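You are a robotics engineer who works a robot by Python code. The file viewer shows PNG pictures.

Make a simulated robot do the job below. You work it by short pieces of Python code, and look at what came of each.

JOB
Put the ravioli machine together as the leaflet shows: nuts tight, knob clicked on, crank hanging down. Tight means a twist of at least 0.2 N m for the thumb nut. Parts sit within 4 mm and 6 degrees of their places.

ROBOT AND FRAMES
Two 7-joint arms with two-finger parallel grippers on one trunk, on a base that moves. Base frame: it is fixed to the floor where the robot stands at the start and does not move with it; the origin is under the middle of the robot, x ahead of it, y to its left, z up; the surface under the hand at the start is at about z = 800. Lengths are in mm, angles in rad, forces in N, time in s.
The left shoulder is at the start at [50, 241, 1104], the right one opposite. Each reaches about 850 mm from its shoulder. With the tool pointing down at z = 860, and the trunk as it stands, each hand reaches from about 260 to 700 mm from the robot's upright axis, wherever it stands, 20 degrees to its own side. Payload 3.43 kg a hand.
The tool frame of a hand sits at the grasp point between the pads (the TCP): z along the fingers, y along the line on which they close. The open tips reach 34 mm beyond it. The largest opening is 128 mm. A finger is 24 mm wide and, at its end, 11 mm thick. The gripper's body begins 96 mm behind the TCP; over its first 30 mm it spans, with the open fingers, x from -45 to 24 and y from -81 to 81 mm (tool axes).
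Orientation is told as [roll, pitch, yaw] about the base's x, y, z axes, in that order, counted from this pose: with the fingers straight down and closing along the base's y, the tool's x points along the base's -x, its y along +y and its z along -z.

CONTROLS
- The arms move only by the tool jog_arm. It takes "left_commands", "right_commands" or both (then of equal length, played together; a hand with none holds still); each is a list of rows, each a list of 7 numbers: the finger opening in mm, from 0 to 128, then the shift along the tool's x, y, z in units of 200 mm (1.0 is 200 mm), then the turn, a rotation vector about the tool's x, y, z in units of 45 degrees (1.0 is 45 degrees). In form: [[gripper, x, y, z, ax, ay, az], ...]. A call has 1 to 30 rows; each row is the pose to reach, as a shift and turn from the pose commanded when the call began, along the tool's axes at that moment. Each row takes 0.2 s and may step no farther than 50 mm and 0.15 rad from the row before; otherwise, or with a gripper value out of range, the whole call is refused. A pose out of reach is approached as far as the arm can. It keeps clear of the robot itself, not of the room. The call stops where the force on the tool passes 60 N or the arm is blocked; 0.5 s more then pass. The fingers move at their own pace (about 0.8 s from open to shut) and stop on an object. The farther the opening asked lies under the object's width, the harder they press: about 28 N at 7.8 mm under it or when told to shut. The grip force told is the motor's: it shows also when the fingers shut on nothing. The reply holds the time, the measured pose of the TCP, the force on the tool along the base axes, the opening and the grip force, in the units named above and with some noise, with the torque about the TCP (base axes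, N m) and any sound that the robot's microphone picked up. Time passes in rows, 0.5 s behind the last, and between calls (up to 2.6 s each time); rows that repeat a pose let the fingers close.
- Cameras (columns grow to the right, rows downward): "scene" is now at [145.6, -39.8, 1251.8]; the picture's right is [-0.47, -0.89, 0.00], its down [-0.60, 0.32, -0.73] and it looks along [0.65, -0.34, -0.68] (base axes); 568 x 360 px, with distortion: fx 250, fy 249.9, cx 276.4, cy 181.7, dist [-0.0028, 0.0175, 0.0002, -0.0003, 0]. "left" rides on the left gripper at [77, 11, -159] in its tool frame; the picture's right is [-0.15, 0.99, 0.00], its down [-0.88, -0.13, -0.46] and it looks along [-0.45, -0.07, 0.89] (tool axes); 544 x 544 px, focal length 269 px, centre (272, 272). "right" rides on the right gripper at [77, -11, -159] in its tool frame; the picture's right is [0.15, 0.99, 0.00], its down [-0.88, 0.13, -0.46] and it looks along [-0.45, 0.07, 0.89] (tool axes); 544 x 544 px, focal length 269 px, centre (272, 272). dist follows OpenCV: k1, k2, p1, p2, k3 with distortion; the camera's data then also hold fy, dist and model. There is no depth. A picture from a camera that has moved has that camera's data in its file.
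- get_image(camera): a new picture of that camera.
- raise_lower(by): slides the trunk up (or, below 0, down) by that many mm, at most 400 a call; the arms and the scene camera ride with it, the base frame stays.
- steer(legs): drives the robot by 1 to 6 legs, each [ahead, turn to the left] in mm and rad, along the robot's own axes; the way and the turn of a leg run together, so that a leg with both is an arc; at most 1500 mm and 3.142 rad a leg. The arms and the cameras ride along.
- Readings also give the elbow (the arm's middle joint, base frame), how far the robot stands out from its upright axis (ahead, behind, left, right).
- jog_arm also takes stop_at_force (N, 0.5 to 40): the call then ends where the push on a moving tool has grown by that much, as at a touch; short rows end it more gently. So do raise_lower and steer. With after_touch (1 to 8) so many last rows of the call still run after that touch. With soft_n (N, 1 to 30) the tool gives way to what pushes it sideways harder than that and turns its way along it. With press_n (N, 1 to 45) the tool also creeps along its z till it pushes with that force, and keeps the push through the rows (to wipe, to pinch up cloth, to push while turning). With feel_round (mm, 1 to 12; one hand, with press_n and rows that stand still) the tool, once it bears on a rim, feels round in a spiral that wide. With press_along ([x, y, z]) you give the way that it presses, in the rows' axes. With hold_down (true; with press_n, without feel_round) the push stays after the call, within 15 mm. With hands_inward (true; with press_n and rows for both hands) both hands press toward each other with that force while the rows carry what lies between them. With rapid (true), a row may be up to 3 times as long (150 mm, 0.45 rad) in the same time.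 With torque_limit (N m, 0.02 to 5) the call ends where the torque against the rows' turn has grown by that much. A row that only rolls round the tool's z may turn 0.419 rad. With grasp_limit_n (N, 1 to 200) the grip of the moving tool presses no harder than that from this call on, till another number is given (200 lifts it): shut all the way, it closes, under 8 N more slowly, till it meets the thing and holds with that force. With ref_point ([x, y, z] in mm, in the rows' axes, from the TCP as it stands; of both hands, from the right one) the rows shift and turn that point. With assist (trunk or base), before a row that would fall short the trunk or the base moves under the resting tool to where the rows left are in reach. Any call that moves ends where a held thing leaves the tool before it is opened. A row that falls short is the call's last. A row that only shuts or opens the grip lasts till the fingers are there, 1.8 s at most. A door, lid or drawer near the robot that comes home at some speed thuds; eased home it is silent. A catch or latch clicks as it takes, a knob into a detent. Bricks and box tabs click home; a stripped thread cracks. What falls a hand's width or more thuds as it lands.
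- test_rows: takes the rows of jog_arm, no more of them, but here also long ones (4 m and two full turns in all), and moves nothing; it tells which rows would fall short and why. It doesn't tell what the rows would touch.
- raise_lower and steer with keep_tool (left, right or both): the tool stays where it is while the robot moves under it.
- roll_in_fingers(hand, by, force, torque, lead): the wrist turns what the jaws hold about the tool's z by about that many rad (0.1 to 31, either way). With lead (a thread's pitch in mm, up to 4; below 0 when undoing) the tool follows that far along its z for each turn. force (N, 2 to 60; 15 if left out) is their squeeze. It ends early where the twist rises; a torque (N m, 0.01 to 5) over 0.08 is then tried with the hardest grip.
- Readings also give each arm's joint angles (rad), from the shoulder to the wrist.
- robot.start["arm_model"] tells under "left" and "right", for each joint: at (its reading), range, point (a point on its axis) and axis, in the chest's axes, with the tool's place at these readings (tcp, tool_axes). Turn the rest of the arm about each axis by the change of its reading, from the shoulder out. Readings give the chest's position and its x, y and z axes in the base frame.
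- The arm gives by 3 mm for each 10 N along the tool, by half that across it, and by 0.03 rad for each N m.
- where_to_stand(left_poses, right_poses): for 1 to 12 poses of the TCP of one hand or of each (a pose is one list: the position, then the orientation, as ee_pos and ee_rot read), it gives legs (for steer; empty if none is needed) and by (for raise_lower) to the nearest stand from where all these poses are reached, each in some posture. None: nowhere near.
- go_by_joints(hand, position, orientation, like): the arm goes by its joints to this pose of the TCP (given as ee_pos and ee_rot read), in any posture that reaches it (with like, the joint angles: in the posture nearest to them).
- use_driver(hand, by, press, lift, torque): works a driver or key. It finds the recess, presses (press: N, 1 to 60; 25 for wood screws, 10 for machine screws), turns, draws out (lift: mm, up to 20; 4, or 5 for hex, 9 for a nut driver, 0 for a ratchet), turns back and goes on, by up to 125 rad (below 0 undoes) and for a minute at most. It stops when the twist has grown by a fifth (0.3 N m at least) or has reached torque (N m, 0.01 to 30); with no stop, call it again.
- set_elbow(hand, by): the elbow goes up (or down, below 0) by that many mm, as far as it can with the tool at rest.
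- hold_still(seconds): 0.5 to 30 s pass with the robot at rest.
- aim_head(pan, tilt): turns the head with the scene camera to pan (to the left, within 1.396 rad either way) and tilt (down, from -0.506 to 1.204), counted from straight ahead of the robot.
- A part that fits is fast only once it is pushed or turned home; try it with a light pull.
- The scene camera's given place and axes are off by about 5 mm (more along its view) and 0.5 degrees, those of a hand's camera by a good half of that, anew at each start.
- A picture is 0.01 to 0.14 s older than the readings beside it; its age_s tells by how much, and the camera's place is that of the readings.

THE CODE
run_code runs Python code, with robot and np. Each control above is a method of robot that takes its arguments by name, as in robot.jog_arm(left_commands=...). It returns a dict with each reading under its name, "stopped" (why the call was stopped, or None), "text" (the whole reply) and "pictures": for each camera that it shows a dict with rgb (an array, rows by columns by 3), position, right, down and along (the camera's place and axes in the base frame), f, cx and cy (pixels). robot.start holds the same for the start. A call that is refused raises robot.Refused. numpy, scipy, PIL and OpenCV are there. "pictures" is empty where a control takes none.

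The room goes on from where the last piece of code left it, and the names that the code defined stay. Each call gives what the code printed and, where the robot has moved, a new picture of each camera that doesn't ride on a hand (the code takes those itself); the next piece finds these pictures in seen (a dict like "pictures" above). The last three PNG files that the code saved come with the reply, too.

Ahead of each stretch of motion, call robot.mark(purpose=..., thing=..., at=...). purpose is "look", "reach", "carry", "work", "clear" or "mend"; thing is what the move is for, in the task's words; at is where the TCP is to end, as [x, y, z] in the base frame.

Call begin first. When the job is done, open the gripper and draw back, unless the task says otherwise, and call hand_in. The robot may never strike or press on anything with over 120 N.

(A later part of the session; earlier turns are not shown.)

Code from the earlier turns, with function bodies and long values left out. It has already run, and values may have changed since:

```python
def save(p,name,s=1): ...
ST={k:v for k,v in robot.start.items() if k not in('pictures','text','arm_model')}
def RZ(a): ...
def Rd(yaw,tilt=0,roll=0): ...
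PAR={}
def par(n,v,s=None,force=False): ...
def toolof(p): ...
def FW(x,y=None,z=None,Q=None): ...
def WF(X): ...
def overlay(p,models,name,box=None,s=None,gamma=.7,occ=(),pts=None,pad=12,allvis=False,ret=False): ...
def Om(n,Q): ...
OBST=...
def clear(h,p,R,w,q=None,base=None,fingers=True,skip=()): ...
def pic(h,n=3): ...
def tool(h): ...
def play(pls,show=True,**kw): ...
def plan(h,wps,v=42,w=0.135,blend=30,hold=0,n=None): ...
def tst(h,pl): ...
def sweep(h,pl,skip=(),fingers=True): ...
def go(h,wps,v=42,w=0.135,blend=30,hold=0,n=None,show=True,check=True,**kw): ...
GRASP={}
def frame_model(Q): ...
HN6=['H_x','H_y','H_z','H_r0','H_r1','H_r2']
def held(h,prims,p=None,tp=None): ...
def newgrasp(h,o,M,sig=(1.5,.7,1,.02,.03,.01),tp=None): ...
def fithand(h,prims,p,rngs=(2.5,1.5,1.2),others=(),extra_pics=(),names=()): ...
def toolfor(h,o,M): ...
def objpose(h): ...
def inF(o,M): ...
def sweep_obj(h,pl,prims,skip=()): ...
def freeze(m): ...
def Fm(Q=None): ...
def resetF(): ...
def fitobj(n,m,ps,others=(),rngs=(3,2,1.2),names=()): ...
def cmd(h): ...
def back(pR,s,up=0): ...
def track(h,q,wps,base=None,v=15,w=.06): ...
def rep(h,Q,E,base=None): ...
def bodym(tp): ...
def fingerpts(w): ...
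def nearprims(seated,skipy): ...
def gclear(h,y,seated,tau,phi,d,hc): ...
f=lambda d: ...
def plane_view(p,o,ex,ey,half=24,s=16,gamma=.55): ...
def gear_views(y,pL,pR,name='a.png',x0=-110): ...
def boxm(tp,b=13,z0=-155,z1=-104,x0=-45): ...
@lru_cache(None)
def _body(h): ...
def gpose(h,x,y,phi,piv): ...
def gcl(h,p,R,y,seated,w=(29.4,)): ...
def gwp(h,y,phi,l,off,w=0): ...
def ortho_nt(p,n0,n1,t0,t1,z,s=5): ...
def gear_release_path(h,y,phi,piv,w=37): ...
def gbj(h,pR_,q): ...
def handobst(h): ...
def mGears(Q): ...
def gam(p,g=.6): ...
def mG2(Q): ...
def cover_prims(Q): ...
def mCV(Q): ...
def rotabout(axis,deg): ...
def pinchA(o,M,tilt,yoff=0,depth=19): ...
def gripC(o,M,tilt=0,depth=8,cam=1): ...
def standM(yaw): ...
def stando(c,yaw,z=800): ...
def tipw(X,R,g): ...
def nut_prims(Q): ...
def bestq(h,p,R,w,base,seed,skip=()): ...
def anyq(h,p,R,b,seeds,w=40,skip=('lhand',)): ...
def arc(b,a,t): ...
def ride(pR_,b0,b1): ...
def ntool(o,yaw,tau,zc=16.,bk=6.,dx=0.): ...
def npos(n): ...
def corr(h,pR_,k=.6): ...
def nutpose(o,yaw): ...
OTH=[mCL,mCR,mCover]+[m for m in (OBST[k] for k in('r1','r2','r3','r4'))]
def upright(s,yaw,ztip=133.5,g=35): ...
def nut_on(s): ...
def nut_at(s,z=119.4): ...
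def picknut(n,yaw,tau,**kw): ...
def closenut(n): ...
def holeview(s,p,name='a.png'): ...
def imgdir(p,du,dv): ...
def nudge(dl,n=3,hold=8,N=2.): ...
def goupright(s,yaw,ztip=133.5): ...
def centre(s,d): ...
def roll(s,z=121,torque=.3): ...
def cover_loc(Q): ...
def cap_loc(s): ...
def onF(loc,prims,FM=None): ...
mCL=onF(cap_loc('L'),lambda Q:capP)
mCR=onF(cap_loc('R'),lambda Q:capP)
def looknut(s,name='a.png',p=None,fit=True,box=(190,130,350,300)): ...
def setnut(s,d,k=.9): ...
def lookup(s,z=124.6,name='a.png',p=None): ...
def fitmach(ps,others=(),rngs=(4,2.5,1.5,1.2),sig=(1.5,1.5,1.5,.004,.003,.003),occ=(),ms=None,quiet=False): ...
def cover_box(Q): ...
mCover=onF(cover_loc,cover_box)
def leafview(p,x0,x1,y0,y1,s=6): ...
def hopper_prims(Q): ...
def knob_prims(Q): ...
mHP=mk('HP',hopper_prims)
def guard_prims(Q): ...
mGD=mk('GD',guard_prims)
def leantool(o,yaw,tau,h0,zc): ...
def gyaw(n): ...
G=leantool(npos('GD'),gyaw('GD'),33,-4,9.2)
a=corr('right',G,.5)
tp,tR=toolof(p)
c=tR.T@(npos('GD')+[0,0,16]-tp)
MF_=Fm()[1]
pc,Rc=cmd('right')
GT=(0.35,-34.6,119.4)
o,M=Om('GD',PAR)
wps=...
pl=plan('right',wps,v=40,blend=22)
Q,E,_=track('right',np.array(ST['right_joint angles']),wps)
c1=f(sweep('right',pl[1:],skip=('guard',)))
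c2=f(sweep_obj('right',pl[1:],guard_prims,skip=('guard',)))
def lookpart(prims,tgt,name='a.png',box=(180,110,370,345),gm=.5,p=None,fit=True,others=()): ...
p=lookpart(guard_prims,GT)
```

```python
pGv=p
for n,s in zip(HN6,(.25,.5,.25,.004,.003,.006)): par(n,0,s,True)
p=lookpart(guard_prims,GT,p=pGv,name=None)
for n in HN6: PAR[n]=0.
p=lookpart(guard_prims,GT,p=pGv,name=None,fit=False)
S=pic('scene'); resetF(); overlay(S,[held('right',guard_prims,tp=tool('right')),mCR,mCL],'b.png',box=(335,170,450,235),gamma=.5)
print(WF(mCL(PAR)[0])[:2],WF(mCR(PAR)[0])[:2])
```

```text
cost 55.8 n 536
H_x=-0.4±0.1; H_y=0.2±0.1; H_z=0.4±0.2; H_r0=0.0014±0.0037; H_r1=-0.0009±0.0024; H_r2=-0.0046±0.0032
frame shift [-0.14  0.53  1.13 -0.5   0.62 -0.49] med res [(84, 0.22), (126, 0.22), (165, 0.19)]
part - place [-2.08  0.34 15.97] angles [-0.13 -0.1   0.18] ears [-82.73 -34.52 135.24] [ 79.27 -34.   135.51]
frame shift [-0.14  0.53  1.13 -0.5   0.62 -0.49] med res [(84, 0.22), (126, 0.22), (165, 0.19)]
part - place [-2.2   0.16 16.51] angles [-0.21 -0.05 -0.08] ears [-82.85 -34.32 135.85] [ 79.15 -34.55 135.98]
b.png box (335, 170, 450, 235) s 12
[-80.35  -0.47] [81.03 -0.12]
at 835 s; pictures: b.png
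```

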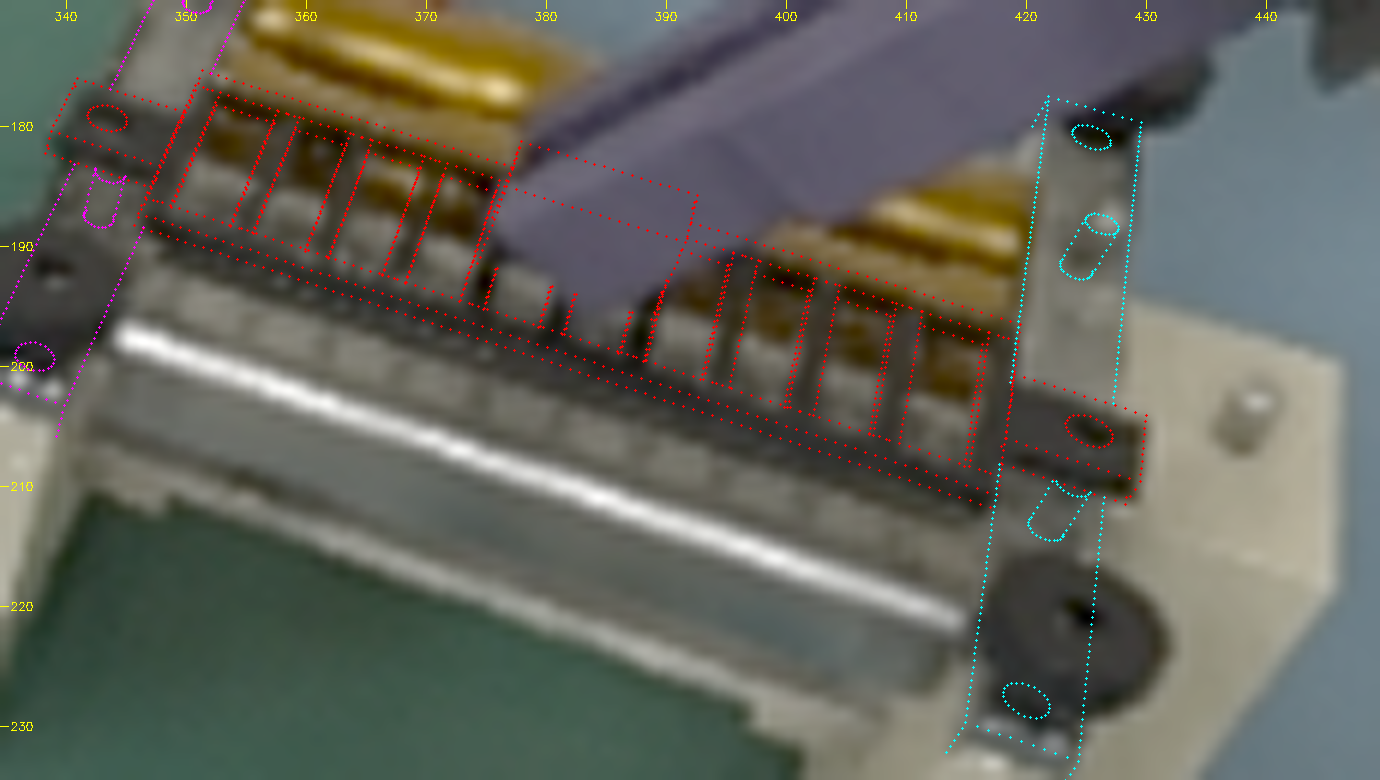

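```python
def lower(dl,h,extra=3,N=2.5,dyaw=0,pre=1.):
    pc,Rc=cmd('right'); z0=tool('right')[0][2]; dl=Fm()[1]@np.array([dl[0],dl[1],0.]); Rn=RZ(dyaw)@Rc
    pl=plan('right',[(pc+dl+[0,0,-pre],Rn),(pc+dl+[0,0,-h-extra],Rn)],v=3,blend=.5)
    r=play({'right':pl},stop_at_force=N); print('sank',z0-tool('right')[0][2])
lower((1.8,-.3),16.3)
p=lookpart(guard_prims,GT,fit=False,box=(215,130,345,250))
```

```text
R t 836.9 p [600.4, -597.8, 975.4] r [0.0, 0.576, -2.102] F [0.5, 0.0, 0.9] T [0.01, 0.0, 0.02] w 11.1 g 17.4 stop: stopped in row 5 (right hand): the force on the tool changed by as much as was asked; the commanded pose now lies on the row's line, as far along as the tool got
   > right joints allow a turn about the tool's z of: [4.887, -2.443]
   > stops so far: 1
   > stopped in row 5 (right hand): the force on the tool changed by as much as was asked; the commanded pose now lies on the row's line, as far along as the tool got
sank 5.339057958347212
frame shift [-0.16  0.15  1.21  0.83  1.03 -0.53] med res [(69, 0.22), (116, 0.24), (168, 0.15)]
part - place [ 0.35 -0.54 11.08] angles [-0.17 -0.18 -0.17] ears [-80.3  -34.91 130.22] [ 81.69 -35.38 130.73]
a.png box (215, 130, 345, 250) s 10
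at 837 s; pictures: scene, a.png
```

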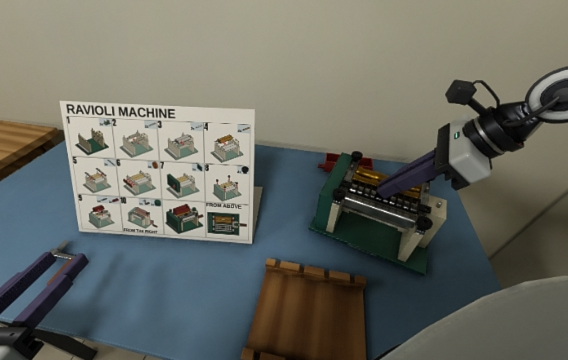

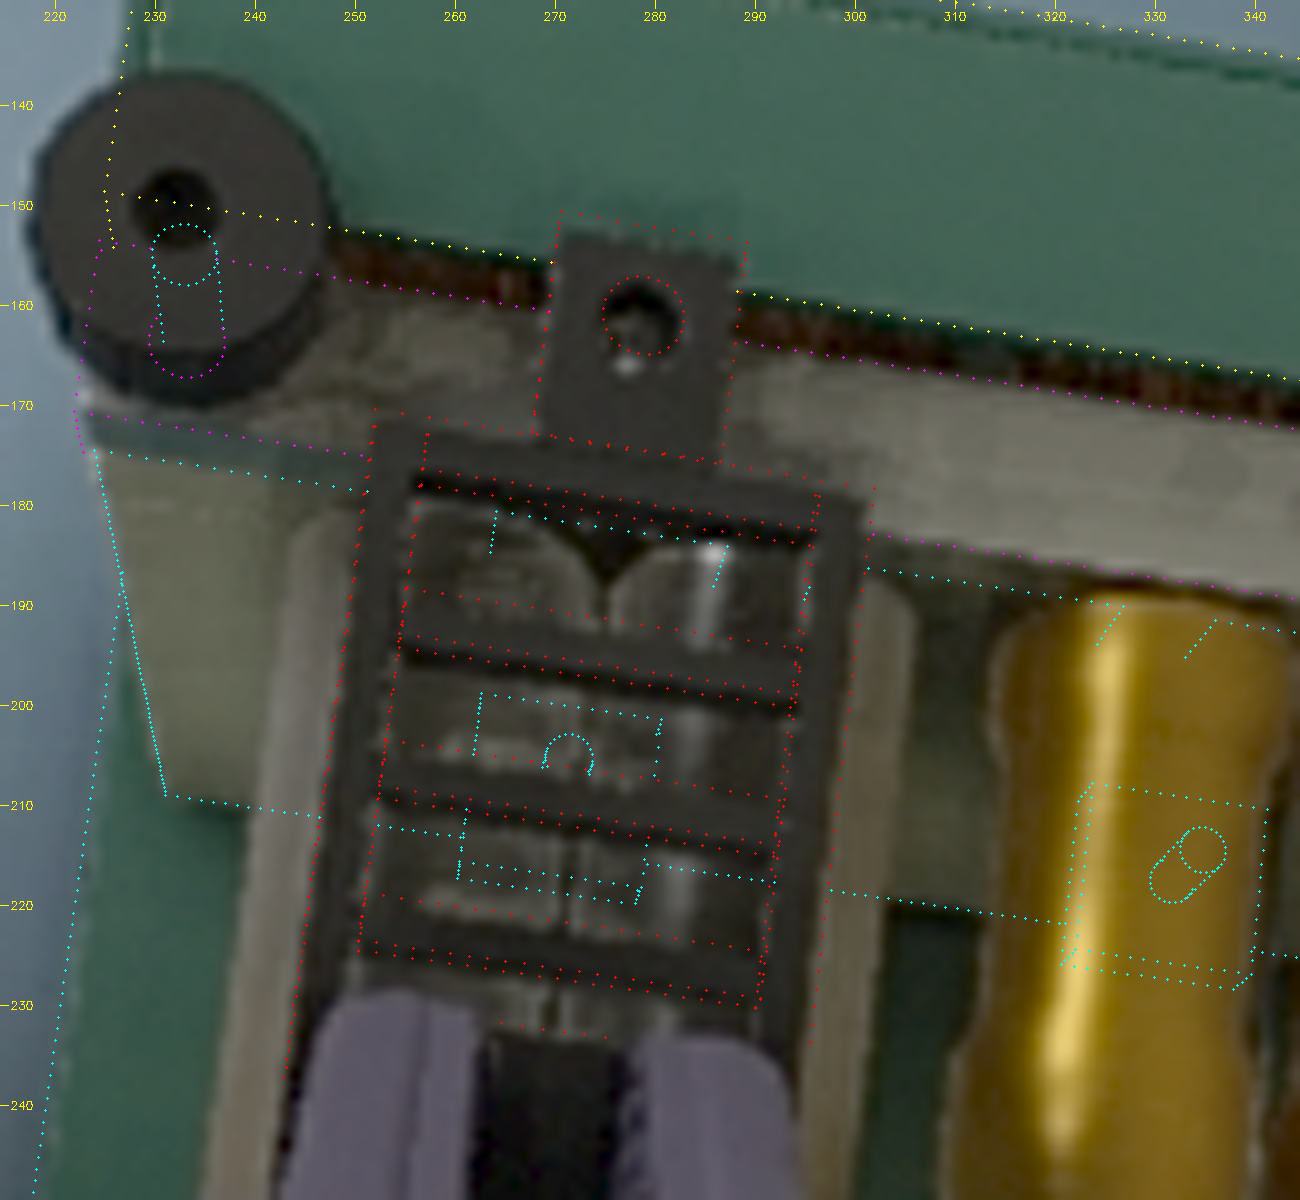

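```python
def nudge2(dl,dyaw=0,n=3,hold=10,N=2.):
    pc,Rc=cmd('right'); z0=tool('right')[0][2]; o=objpose('right')[0]; Z=RZ(dyaw)
    pl=plan('right',[(o+Z@(pc-o)+Fm()[1]@np.array([dl[0],dl[1],0.]),Z@Rc)],n=n,hold=hold)
    r=play({'right':pl},press_n=N,press_along=[float(x) for x in Rc.T@[0,0,-1]]); print('sank',z0-tool('right')[0][2])
nudge2((-.5,.6),dyaw=.35,hold=9)
p=lookpart(guard_prims,GT,fit=False,box=(215,130,345,250))
```

```text
R t 839.6 p [601.0, -597.5, 968.4] r [-0.003, 0.575, -2.093] F [-0.3, 0.2, -0.5] T [0.02, 0.01, -0.01] w 11.1 g 17.9 stop: None
   > right joints allow a turn about the tool's z of: [4.887, -2.443]
   > stops so far: 1
sank 7.619294401108277
frame shift [ 0.09  1.29  0.63  1.48  0.45 -0.15] med res [(78, 0.17), (117, 0.19), (167, 0.15)]
part - place [-0.35 -0.04  4.06] angles [-0.1  -0.01  0.39] ears [-81.   -35.18 123.45] [ 81.   -34.09 123.47]
a.png box (215, 130, 345, 250) s 10
at 840 s; pictures: scene, a.png
```

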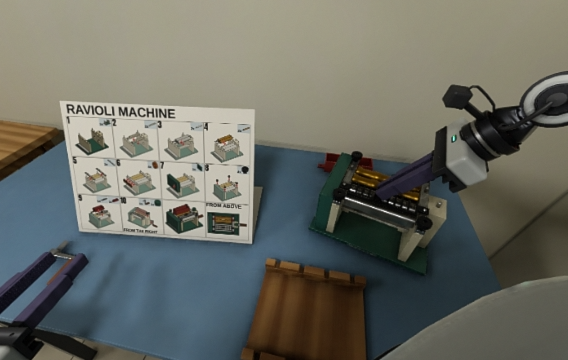

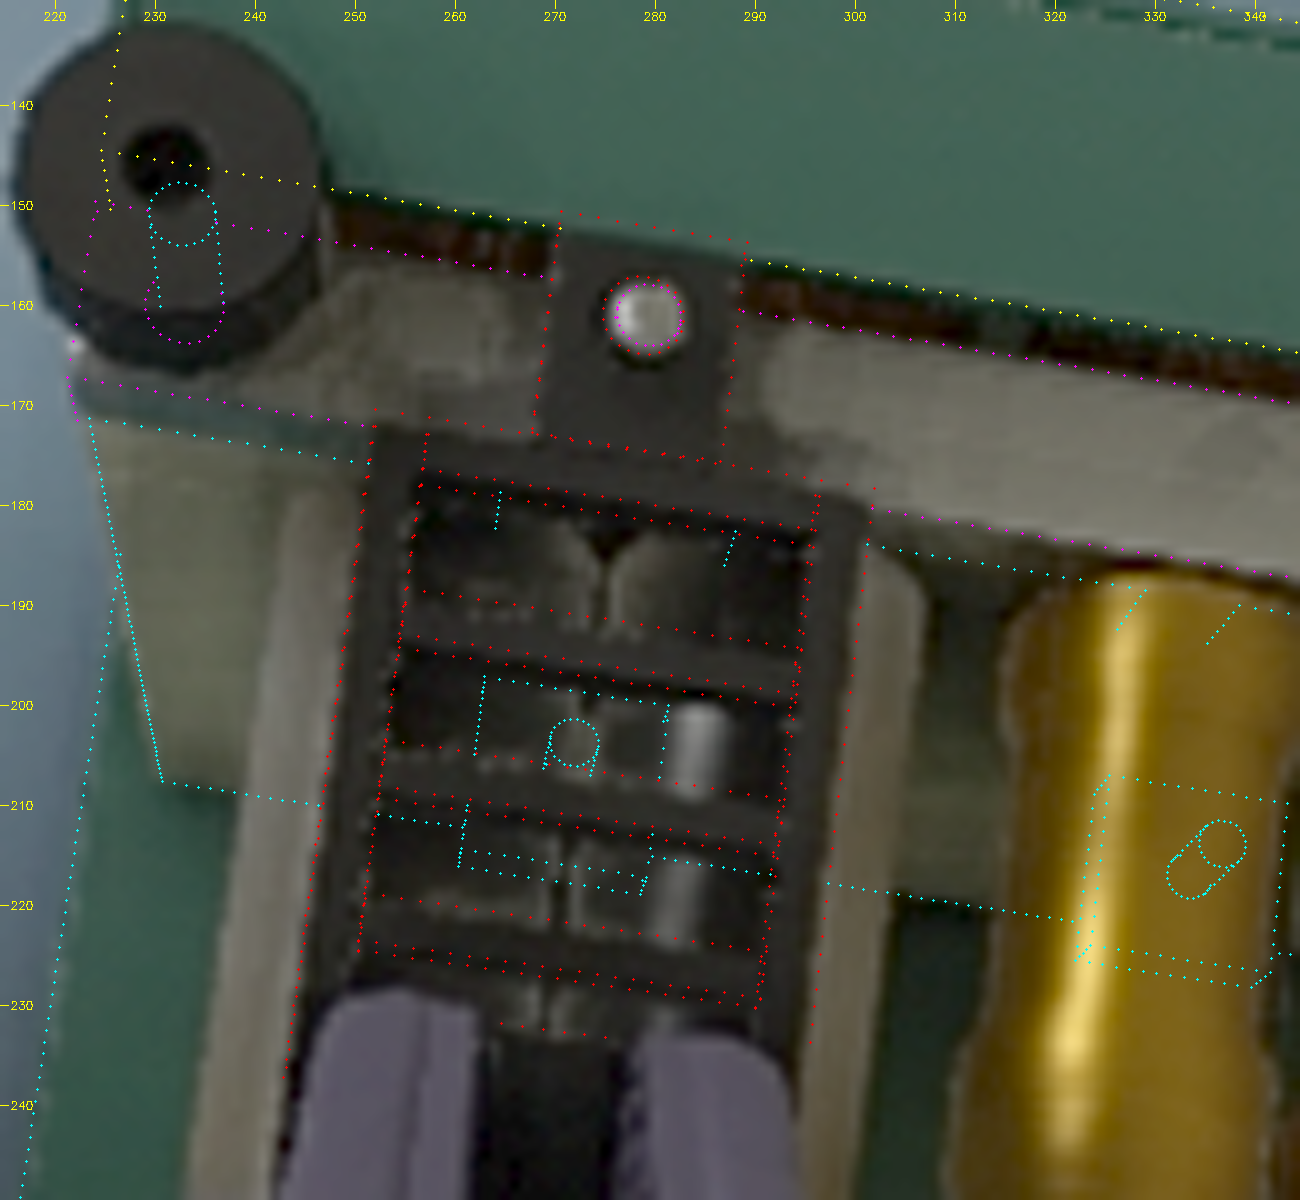

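```python
lower((0,0),4,extra=3,N=3,pre=.5)
p=lookpart(guard_prims,GT,fit=False,box=(215,130,345,250))
S=pic('scene'); resetF(); overlay(S,[held('right',guard_prims,tp=tool('right'))],'b.png',box=(335,170,450,235),gamma=.5)
```

```text
R t 840.9 p [601.4, -596.2, 964.3] r [-0.003, 0.575, -2.093] F [0.1, -0.7, -0.8] T [-0.03, -0.03, 0.01] w 11.1 g 17.8 stop: stopped in row 4 (right hand): the force on the tool changed by as much as was asked; the commanded pose now lies on the row's line, as far along as the tool got
   > right joints allow a turn about the tool's z of: [4.887, -2.443]
   > stops so far: 1
   > stopped in row 4 (right hand): the force on the tool changed by as much as was asked; the commanded pose now lies on the row's line, as far along as the tool got
sank 2.5674616613054013
frame shift [-0.8   0.15  0.66 -0.76 -0.12 -0.51] med res [(80, 0.14), (137, 0.22), (175, 0.15)]
part - place [-0.12 -0.63  1.41] angles [-0.15 -0.12  0.39] ears [-80.77 -35.78 120.64] [ 81.22 -34.69 120.99]
a.png box (215, 130, 345, 250) s 10
b.png box (335, 170, 450, 235) s 12
at 841 s; pictures: scene, a.png, b.png
```

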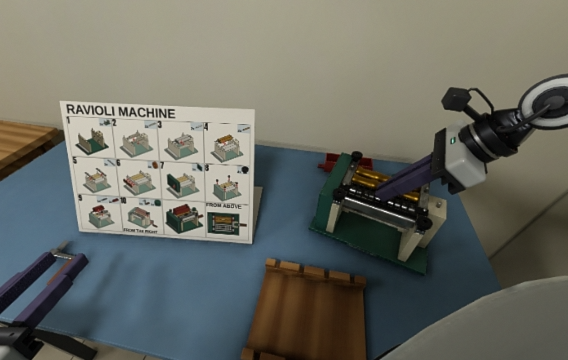

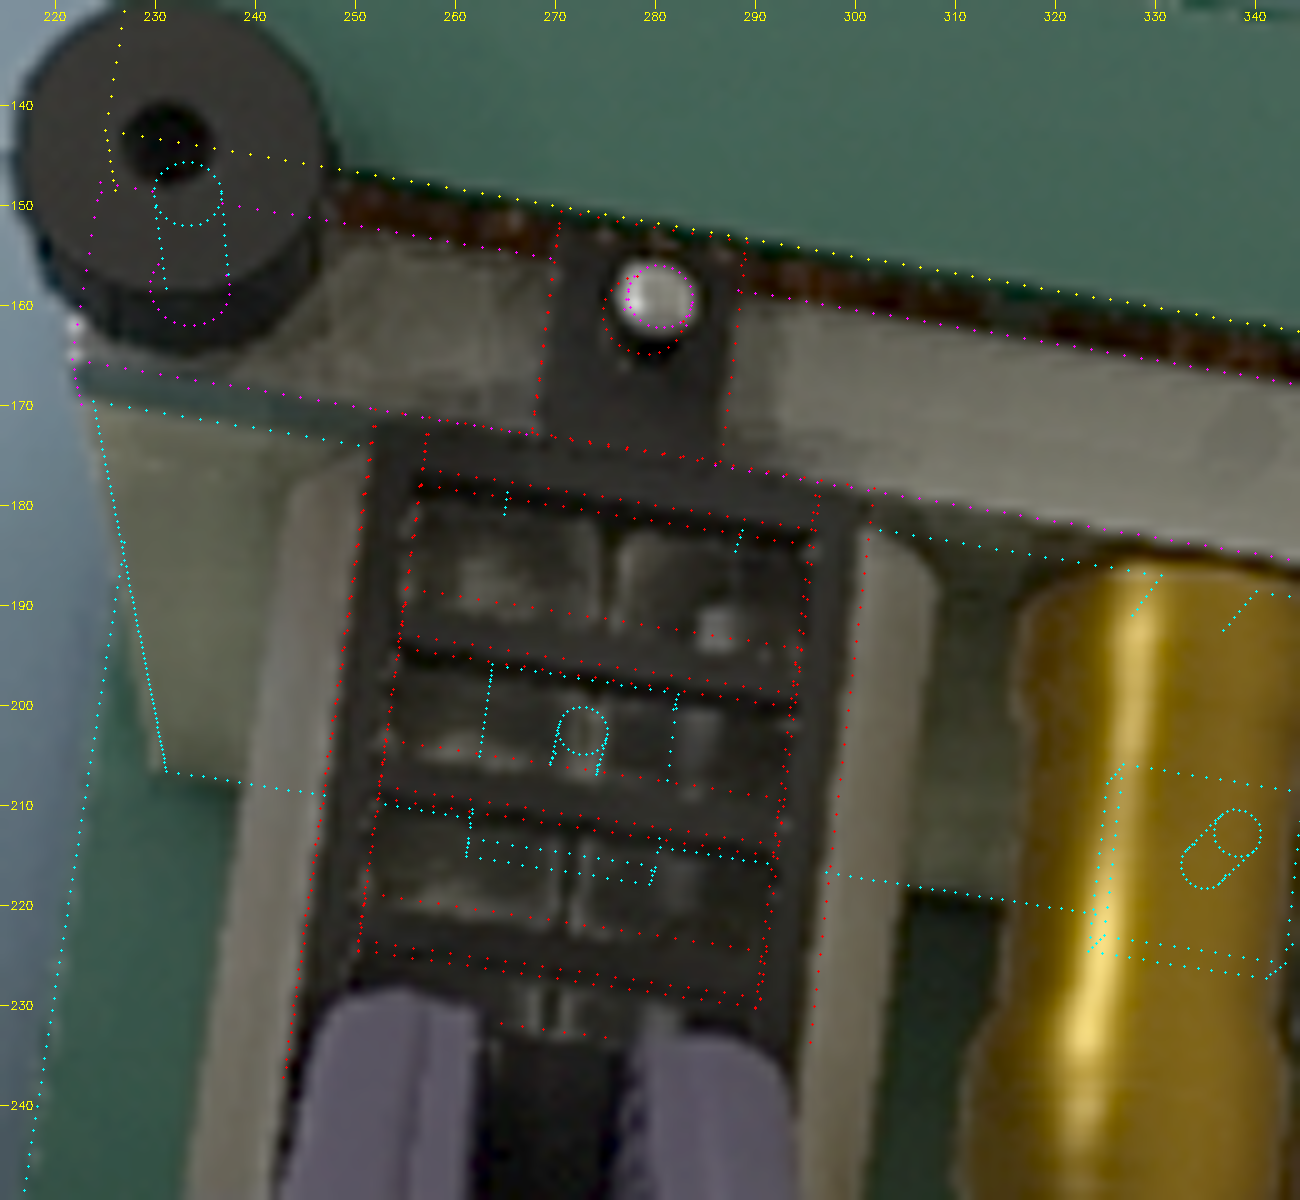

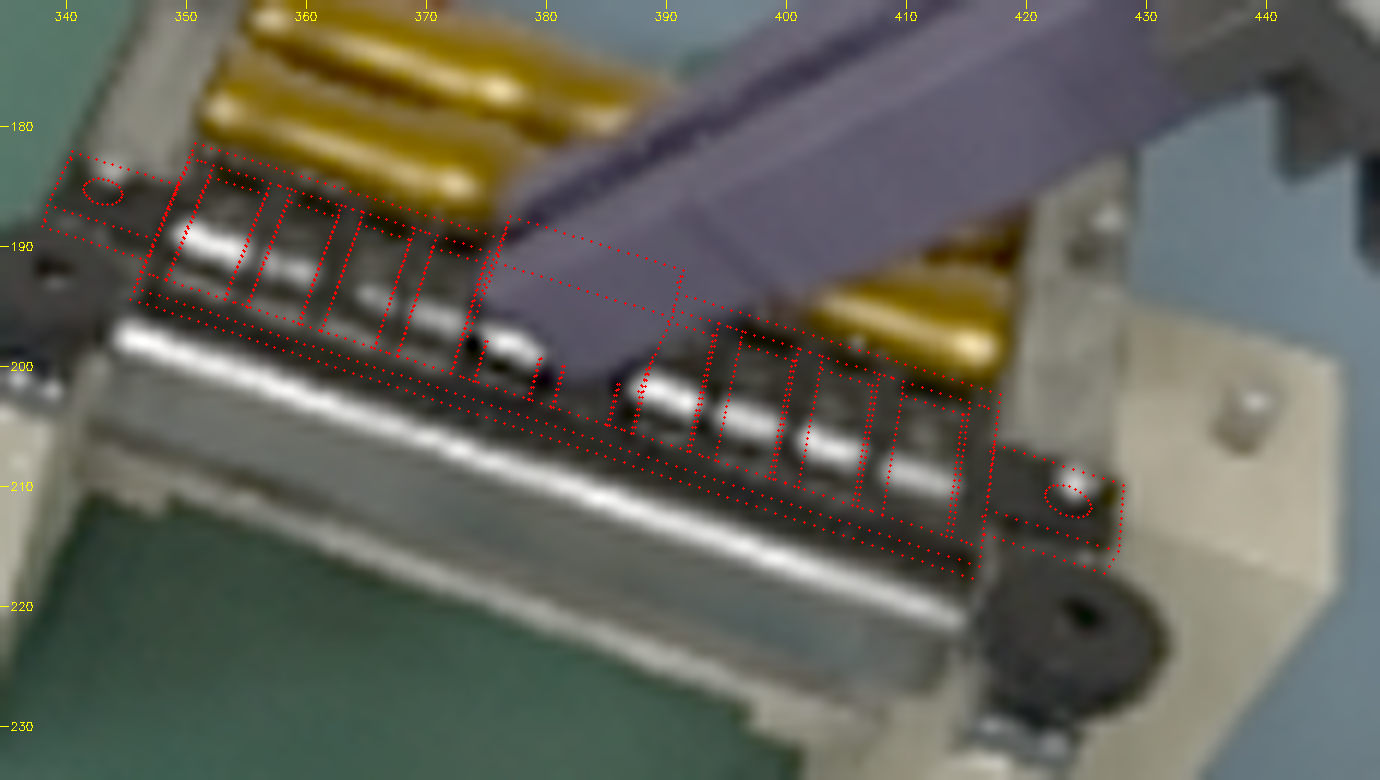

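```python
resetF(); mGuard=lambda Q:(Fm(Q)[0]+Fm(Q)[1]@np.array(GT),Fm(Q)[1],guard_prims(Q)); OBST['guard']=mGuard
pc,Rc=cmd('right'); q0=np.array(ST['right_joint angles']); print(q0)
G=leantool(npos('HP'),gyaw('HP'),18,-10,22); H=back(G,32,10)
up=(pc+[0,0,36],Rc,26)
wps=[up,(np.array([720.,-610,1000]),Rd(180+68,-26),64),(np.array([826.,-622,960]),Rd(180+75,-19),64),(*H,64)]
Q,E,pl_=track('right',q0,wps+[G]); print(rep('right',Q,E))
pl=[(pc,Rc,26)]*2+plan('right',wps,v=42,blend=28); print(f(sweep('right',pl[3:])),f(clear('right',*G,64,Q[-1])),len(pl),tst('right',pl+[(*G,64)]))
c={}
for (p_,R_,_),q in zip(pl_[3:],Q[3:]):
    for k,v in clear('right',p_,R_,64,q,fingers=False).items(): c[k]=min(c.get(k,1e9),v)
print(f(c))
```

```text
[ 1.02  2.02 -1.18  2.19 -1.15  0.83 -0.56]
end [ 1.13  0.93 -0.91  0.75 -1.68  1.46 -1.16] elb [ 525. -707. 1086.] marg 0.32 maxstep 0.11 min|j6| 0.84 maxj2 2.03 err 0.0
{'frame': 23.0, 'wall': 27.3, 'r1': 44.5, 'r3': 44.0, 'r4': 35.5, 'capL': 31.4, 'gears': 44.2, 'hopper': 22.5, 'guard': 22.0, 'cover': 29.5, 'nRL': 13.5} {'frame': 41.0, 'wall': 27.2, 'table': 22.0, 'hopper': 9.1, 'cover': 43.7, 'nRL': 34.2} 12 every row is in reach
{'wall': 27.2, 'nRL': 34.2}
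at 841 s; pictures: scene
```

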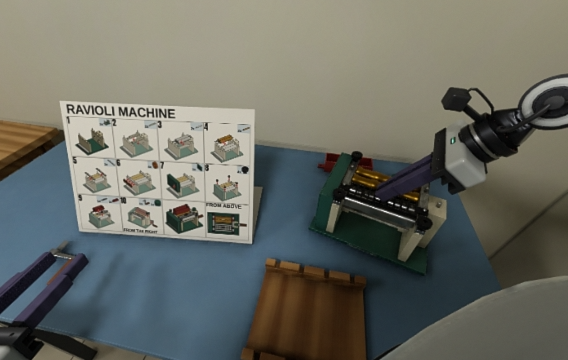

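```python
wps=[up,(np.array([735.,-620,1008]),Rd(180+68,-26),64),(np.array([828.,-625,975]),Rd(180+75,-19),64),(*H,64)]
robot.mark(purpose='clear',thing='guard',at=[float(x) for x in up[0]])
r=play({'right':[(pc,Rc,26)]*2+plan('right',[up],v=25)},grasp_limit_n=7)
pg_=pic('right')
robot.mark(purpose='reach',thing='hopper',at=[float(x) for x in G[0]])
pl=plan('right',wps[1:],v=42,blend=30); c_=f(sweep('right',pl)); print(c_); assert min(c_.values())>18
r=play({'right':pl}); print(ST['right_joint angles'],ST['right_elbow'])
p=pic('right'); fitobj('HP',mHP,[gam(p,.7)],rngs=(2.5,1.5,1.2)); overlay(p,[mHP],'a.png',gamma=.55,pad=25)
resetF(); fitmach([pg_],[mGuard]); overlay(pg_,[mGuard,mCL,mCR],'b.png',gamma=.55,pad=25)
```

```text
R t 842.7 p [601.1, -596.6, 1001.2] r [-0.003, 0.575, -2.093] F [-1.2, 0.5, -0.7] T [0.01, 0.01, -0.02] w 26.2 g 0.1 stop: None
   > right joints allow a turn about the tool's z of: [4.538, -2.443]
   > stops so far: 1
   err [ 0.31 -0.89  1.06] [-0.06 -1.17  0.64]
{'frame': 34.3, 'wall': 27.3, 'capL': 41.5, 'hopper': 22.5, 'guard': 24.5, 'cover': 40.9, 'nRL': 23.7}
R t 845.2 p [840.1, -614.3, 900.4] r [0.003, 0.323, -1.828] F [0.9, -0.7, 0.2] T [-0.01, -0.01, -0.02] w 64.3 g 0.2 stop: None
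   > right joints allow a turn about the tool's z of: [4.014, -1.745]
   > stops so far: 1
   err [ 0.48 -0.36  1.48] [ 6.11 -5.09 -0.27]
[1.196, 0.984, -0.906, 0.803, -1.669, 1.532, -1.138] [521.6, -718.2, 1101.9]
cost 22.0 n 643
HP_x=845.6±0.0; HP_y=-596.5±0.1; HP_yaw=-1.8346±0.0010
a.png box (207, 115, 332, 345) s 6
frame shift [-1.33 -0.35  0.91  0.12  0.46 -0.3 ] med res [(65, 0.28), (106, 0.17), (153, 0.18)]
b.png box (215, 146, 318, 356) s 6
at 845 s; pictures: scene, a.png, b.png
```

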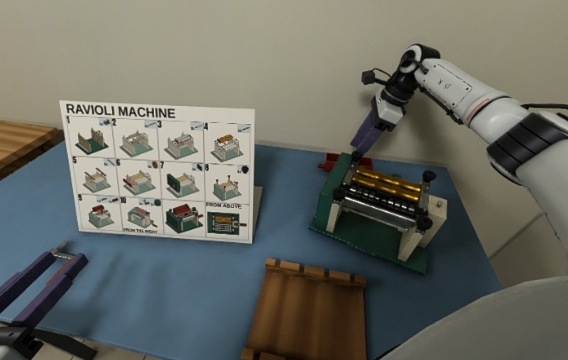

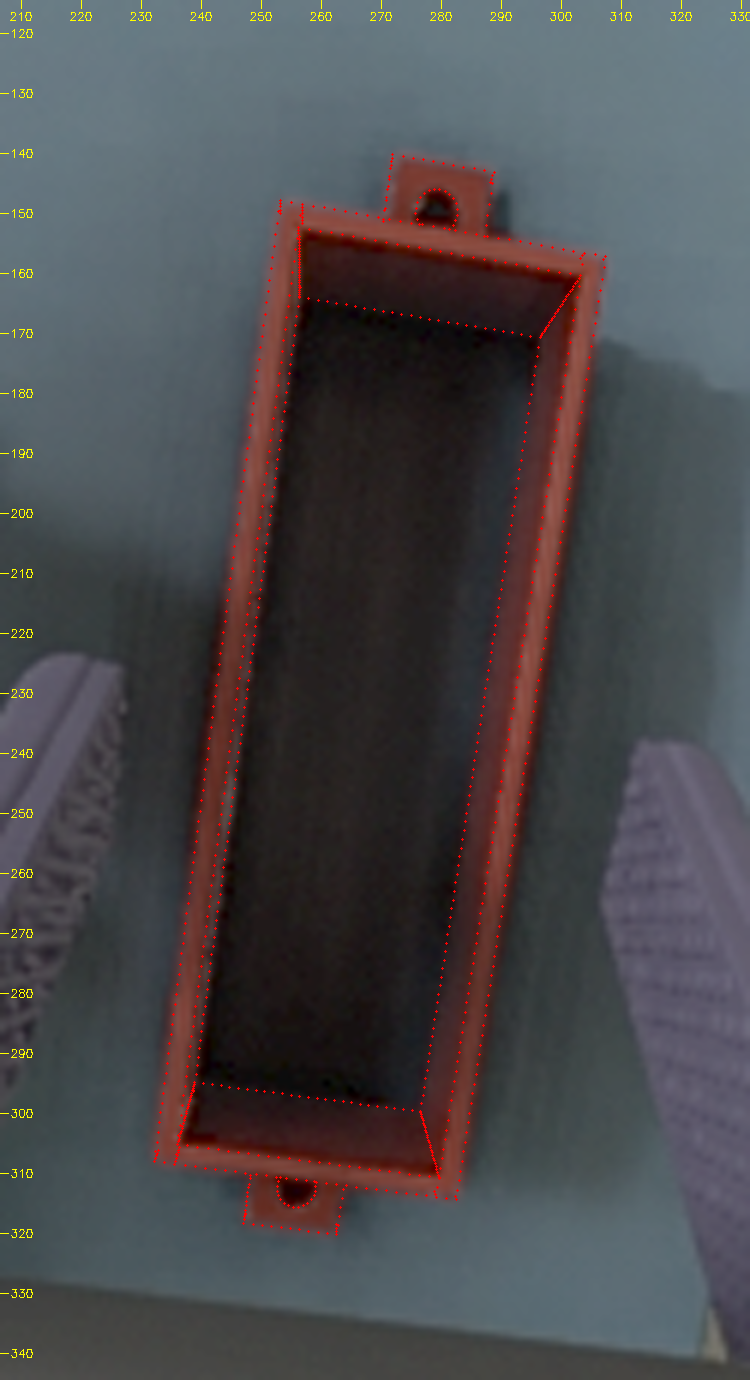

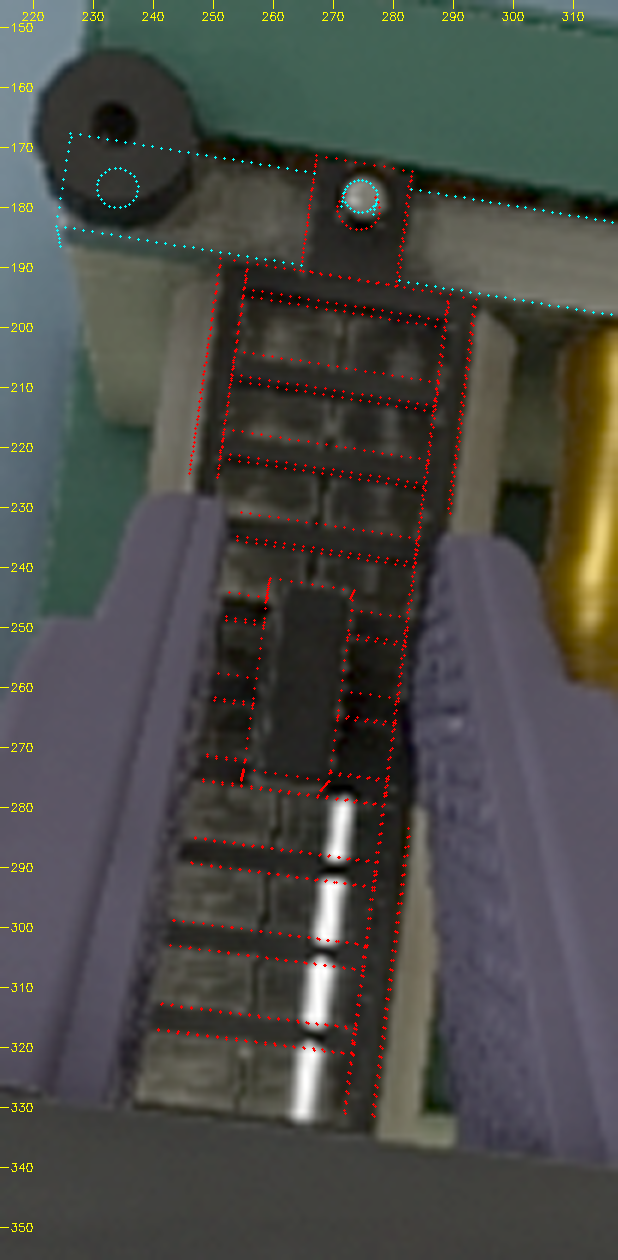

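```python
G=leantool(npos('HP'),gyaw('HP'),18,-10,22); a=corr('right',G,.5)
r=go('right',[(*a,58)],v=16)
p=pic('right'); fitobj('HP',mHP,[gam(p,.7)],rngs=(2.5,1.5,1.2)); tp,tR=toolof(p); c=tR.T@(npos('HP')+[0,0,32]-tp); print('hopper in tool',c)
assert abs(c[1])<2.5
pc,Rc=cmd('right'); r=play({'right':[(pc+(tR[:,1]*c[1]*.6 if abs(c[1])>1.2 else 0),Rc,0)]},grasp_limit_n=7)
p=pic('right'); fitobj('HP',mHP,[gam(p,.7)],rngs=(2.5,1.5,1.2)); overlay(p,[mHP],'a.png',gamma=.55,pad=25)
o,M=Om('HP',PAR); newgrasp('right',o,M,sig=(.4,.5,.4,.005,.005,.006),tp=toolof(p)); print(GRASP['right'])
resetF(); pc,Rc=cmd('right'); HT=(0.35,34.0,119.4)
wps=[(pc+[0,0,60],Rc,0),toolfor('right',o+[-6,0,152],RZ(-3)@M),toolfor('right',FW(2,90,166),RZ(4)@MF_),toolfor('right',FW(HT[0],HT[1],160),MF_),toolfor('right',FW(HT[0],HT[1],136.5),MF_)]
pl=plan('right',wps,v=40,blend=25)
Q,E,_=track('right',np.array(ST['right_joint angles']),wps); print(rep('right',Q,E))
c1=f(sweep('right',pl[1:],skip=('hopper',))); c2=f(sweep_obj('right',pl[1:],hopper_prims,skip=('hopper',))); print(c1,c2,tst('right',pl),len(pl))
for x in pl: print(WF(x[0]+x[1]@GRASP['right'][0]).round(),f(sweep_obj('right',[x],hopper_prims,skip=('hopper',))))
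```

```text
R t 846.5 p [842.6, -605.9, 857.0] r [0.003, 0.316, -1.836] F [1.8, -0.6, 0.0] T [0.02, 0.02, -0.02] w 57.9 g 0.0 stop: None
   > right joints allow a turn about the tool's z of: [4.189, -1.745]
   > stops so far: 1
   err [ 1.11 -1.15  1.09] [ 3.04 -5.11 -2.9 ]
cost 14.0 n 655
HP_x=846.1±0.0; HP_y=-596.6±0.1; HP_yaw=-1.8333±0.0008
hopper in tool [ 1.15 -0.7  28.14]
R t 847.9 p [842.7, -605.7, 856.8] r [0.003, 0.316, -1.836] F [-0.1, 0.6, -0.3] T [-0.03, 0.02, -0.02] w 45.9 g 7.3 stop: None
   > right joints allow a turn about the tool's z of: [4.189, -1.745]
   > stops so far: 1
   err [ 1.14 -1.06  0.8 ] [ 3.01 -5.25 -2.74]
cost 15.6 n 605
HP_x=846.7±0.0; HP_y=-596.7±0.1; HP_yaw=-1.8337±0.0008
a.png box (202, 107, 340, 357) s 5
(array([-8.7 , -0.17, 58.27]), array([[-0.95,  0.  ,  0.31],
       [ 0.  ,  1.  ,  0.  ],
       [-0.31,  0.  , -0.95]]))
end [ 1.07  1.69 -0.93  1.87 -1.35  1.41 -0.41] elb [ 375. -852. 1180.] marg 0.27 maxstep 0.09 min|j6| 1.41 maxj2 1.69 err 0.0
{'wall': 26.4, 'r3': 39.2, 'r4': 39.2} {'frame': 15.0, 'table': 40.0, 'r2': 30.4, 'r3': 17.1, 'r4': 17.2, 'capR': 7.1, 'capL': 7.1, 'gears': 16.8, 'knob': 41.1, 'guard': 28.3, 'cover': 10.5, 'nRR': 8.2, 'nRL': 8.6} every row is in reach 11
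[-109.  176.    9.] {'table': 9.1, 'knob': 32.8}
[-109.  176.   40.] {'table': 40.0, 'knob': 41.1}
[-108.  175.   82.] {}
[-107.  173.  123.] {}
[-95. 164. 152.] {}
[-64. 141. 157.] {'cover': 42.8, 'nRL': 34.7}
[-32. 116. 162.] {'frame': 32.6, 'capL': 44.9, 'cover': 38.2, 'nRR': 43.7, 'nRL': 24.5}
[ -4.  89. 165.] {'frame': 31.3, 'cover': 38.6, 'nRR': 25.0, 'nRL': 25.0}
[  1.  51. 162.] {'frame': 30.2, 'r3': 44.8, 'r4': 41.7, 'capR': 33.4, 'capL': 32.8, 'gears': 41.4, 'cover': 35.8, 'nRR': 22.2, 'nRL': 22.5}
[  0.  34. 147.] {'frame': 23.9, 'r2': 38.5, 'r3': 27.2, 'r4': 27.3, 'capR': 17.4, 'capL': 17.4, 'gears': 26.9, 'guard': 34.6, 'cover': 20.7, 'nRR': 12.7, 'nRL': 13.0}
[  0.  34. 136.] {'frame': 15.0, 'r2': 30.4, 'r3': 17.1, 'r4': 17.2, 'capR': 7.1, 'capL': 7.1, 'gears': 16.8, 'guard': 28.3, 'cover': 10.5, 'nRR': 8.2, 'nRL': 8.6}
at 848 s; pictures: scene, a.png
```

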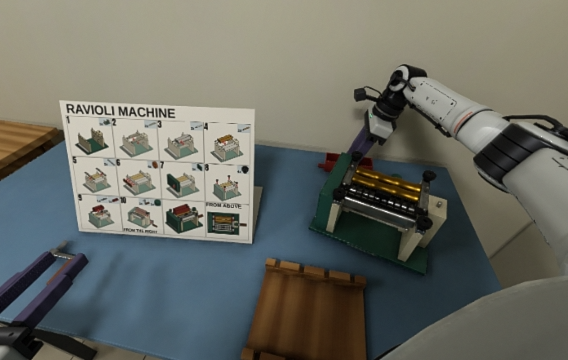

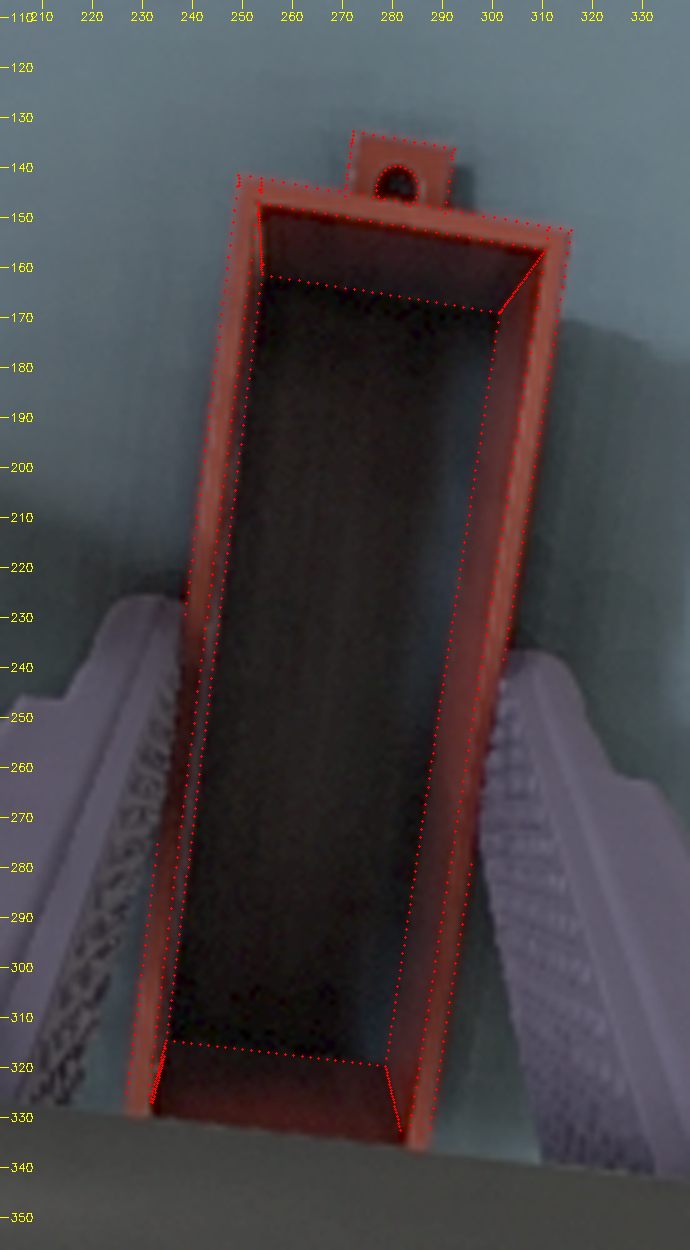

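```python
robot.mark(purpose='carry',thing='hopper',at=[float(x) for x in toolfor('right',FW(*HT),MF_)[0]])
r=play({'right':pl},grasp_limit_n=20)
OTH.append(mGuard)
p=lookpart(hopper_prims,HT,gm=.7,box=(150,100,390,350))
S=pic('scene'); resetF(); overlay(S,[held('right',hopper_prims,tp=tool('right')),mCR,mCL],'b.png',box=(335,130,450,215),gamma=.5)
```

```text
R t 850.5 p [662.2, -629.6, 993.1] r [0.002, 0.319, -2.095] F [-0.2, 0.5, -1.2] T [-0.02, 0.05, -0.01] w 45.3 g 18.5 stop: None
   > right joints allow a turn about the tool's z of: [3.316, -2.443]
   > stops so far: 1
   err [-0.   -0.05 -0.14] [ 5.31 -1.43 -1.48]
cost 33.6 n 580
H_x=0.2±0.1; H_y=0.0±0.1; H_z=-0.1±0.2; H_r0=-0.0011±0.0019; H_r1=0.0004±0.0029; H_r2=-0.0006±0.0010
frame shift [-1.07 -0.64  1.4  -0.2  -0.37  0.76] med res [(118, 0.25), (60, 0.36), (15, 0.48), (185, 0.17)]
part - place [-1.52  0.56 15.74] angles [ 0.01  0.28 -0.06] ears [-82.17  34.64 135.53] [ 79.83  34.47 134.74]
a.png box (150, 100, 390, 350) s 5
b.png box (335, 130, 450, 215) s 12
at 851 s; pictures: scene, a.png, b.png
```

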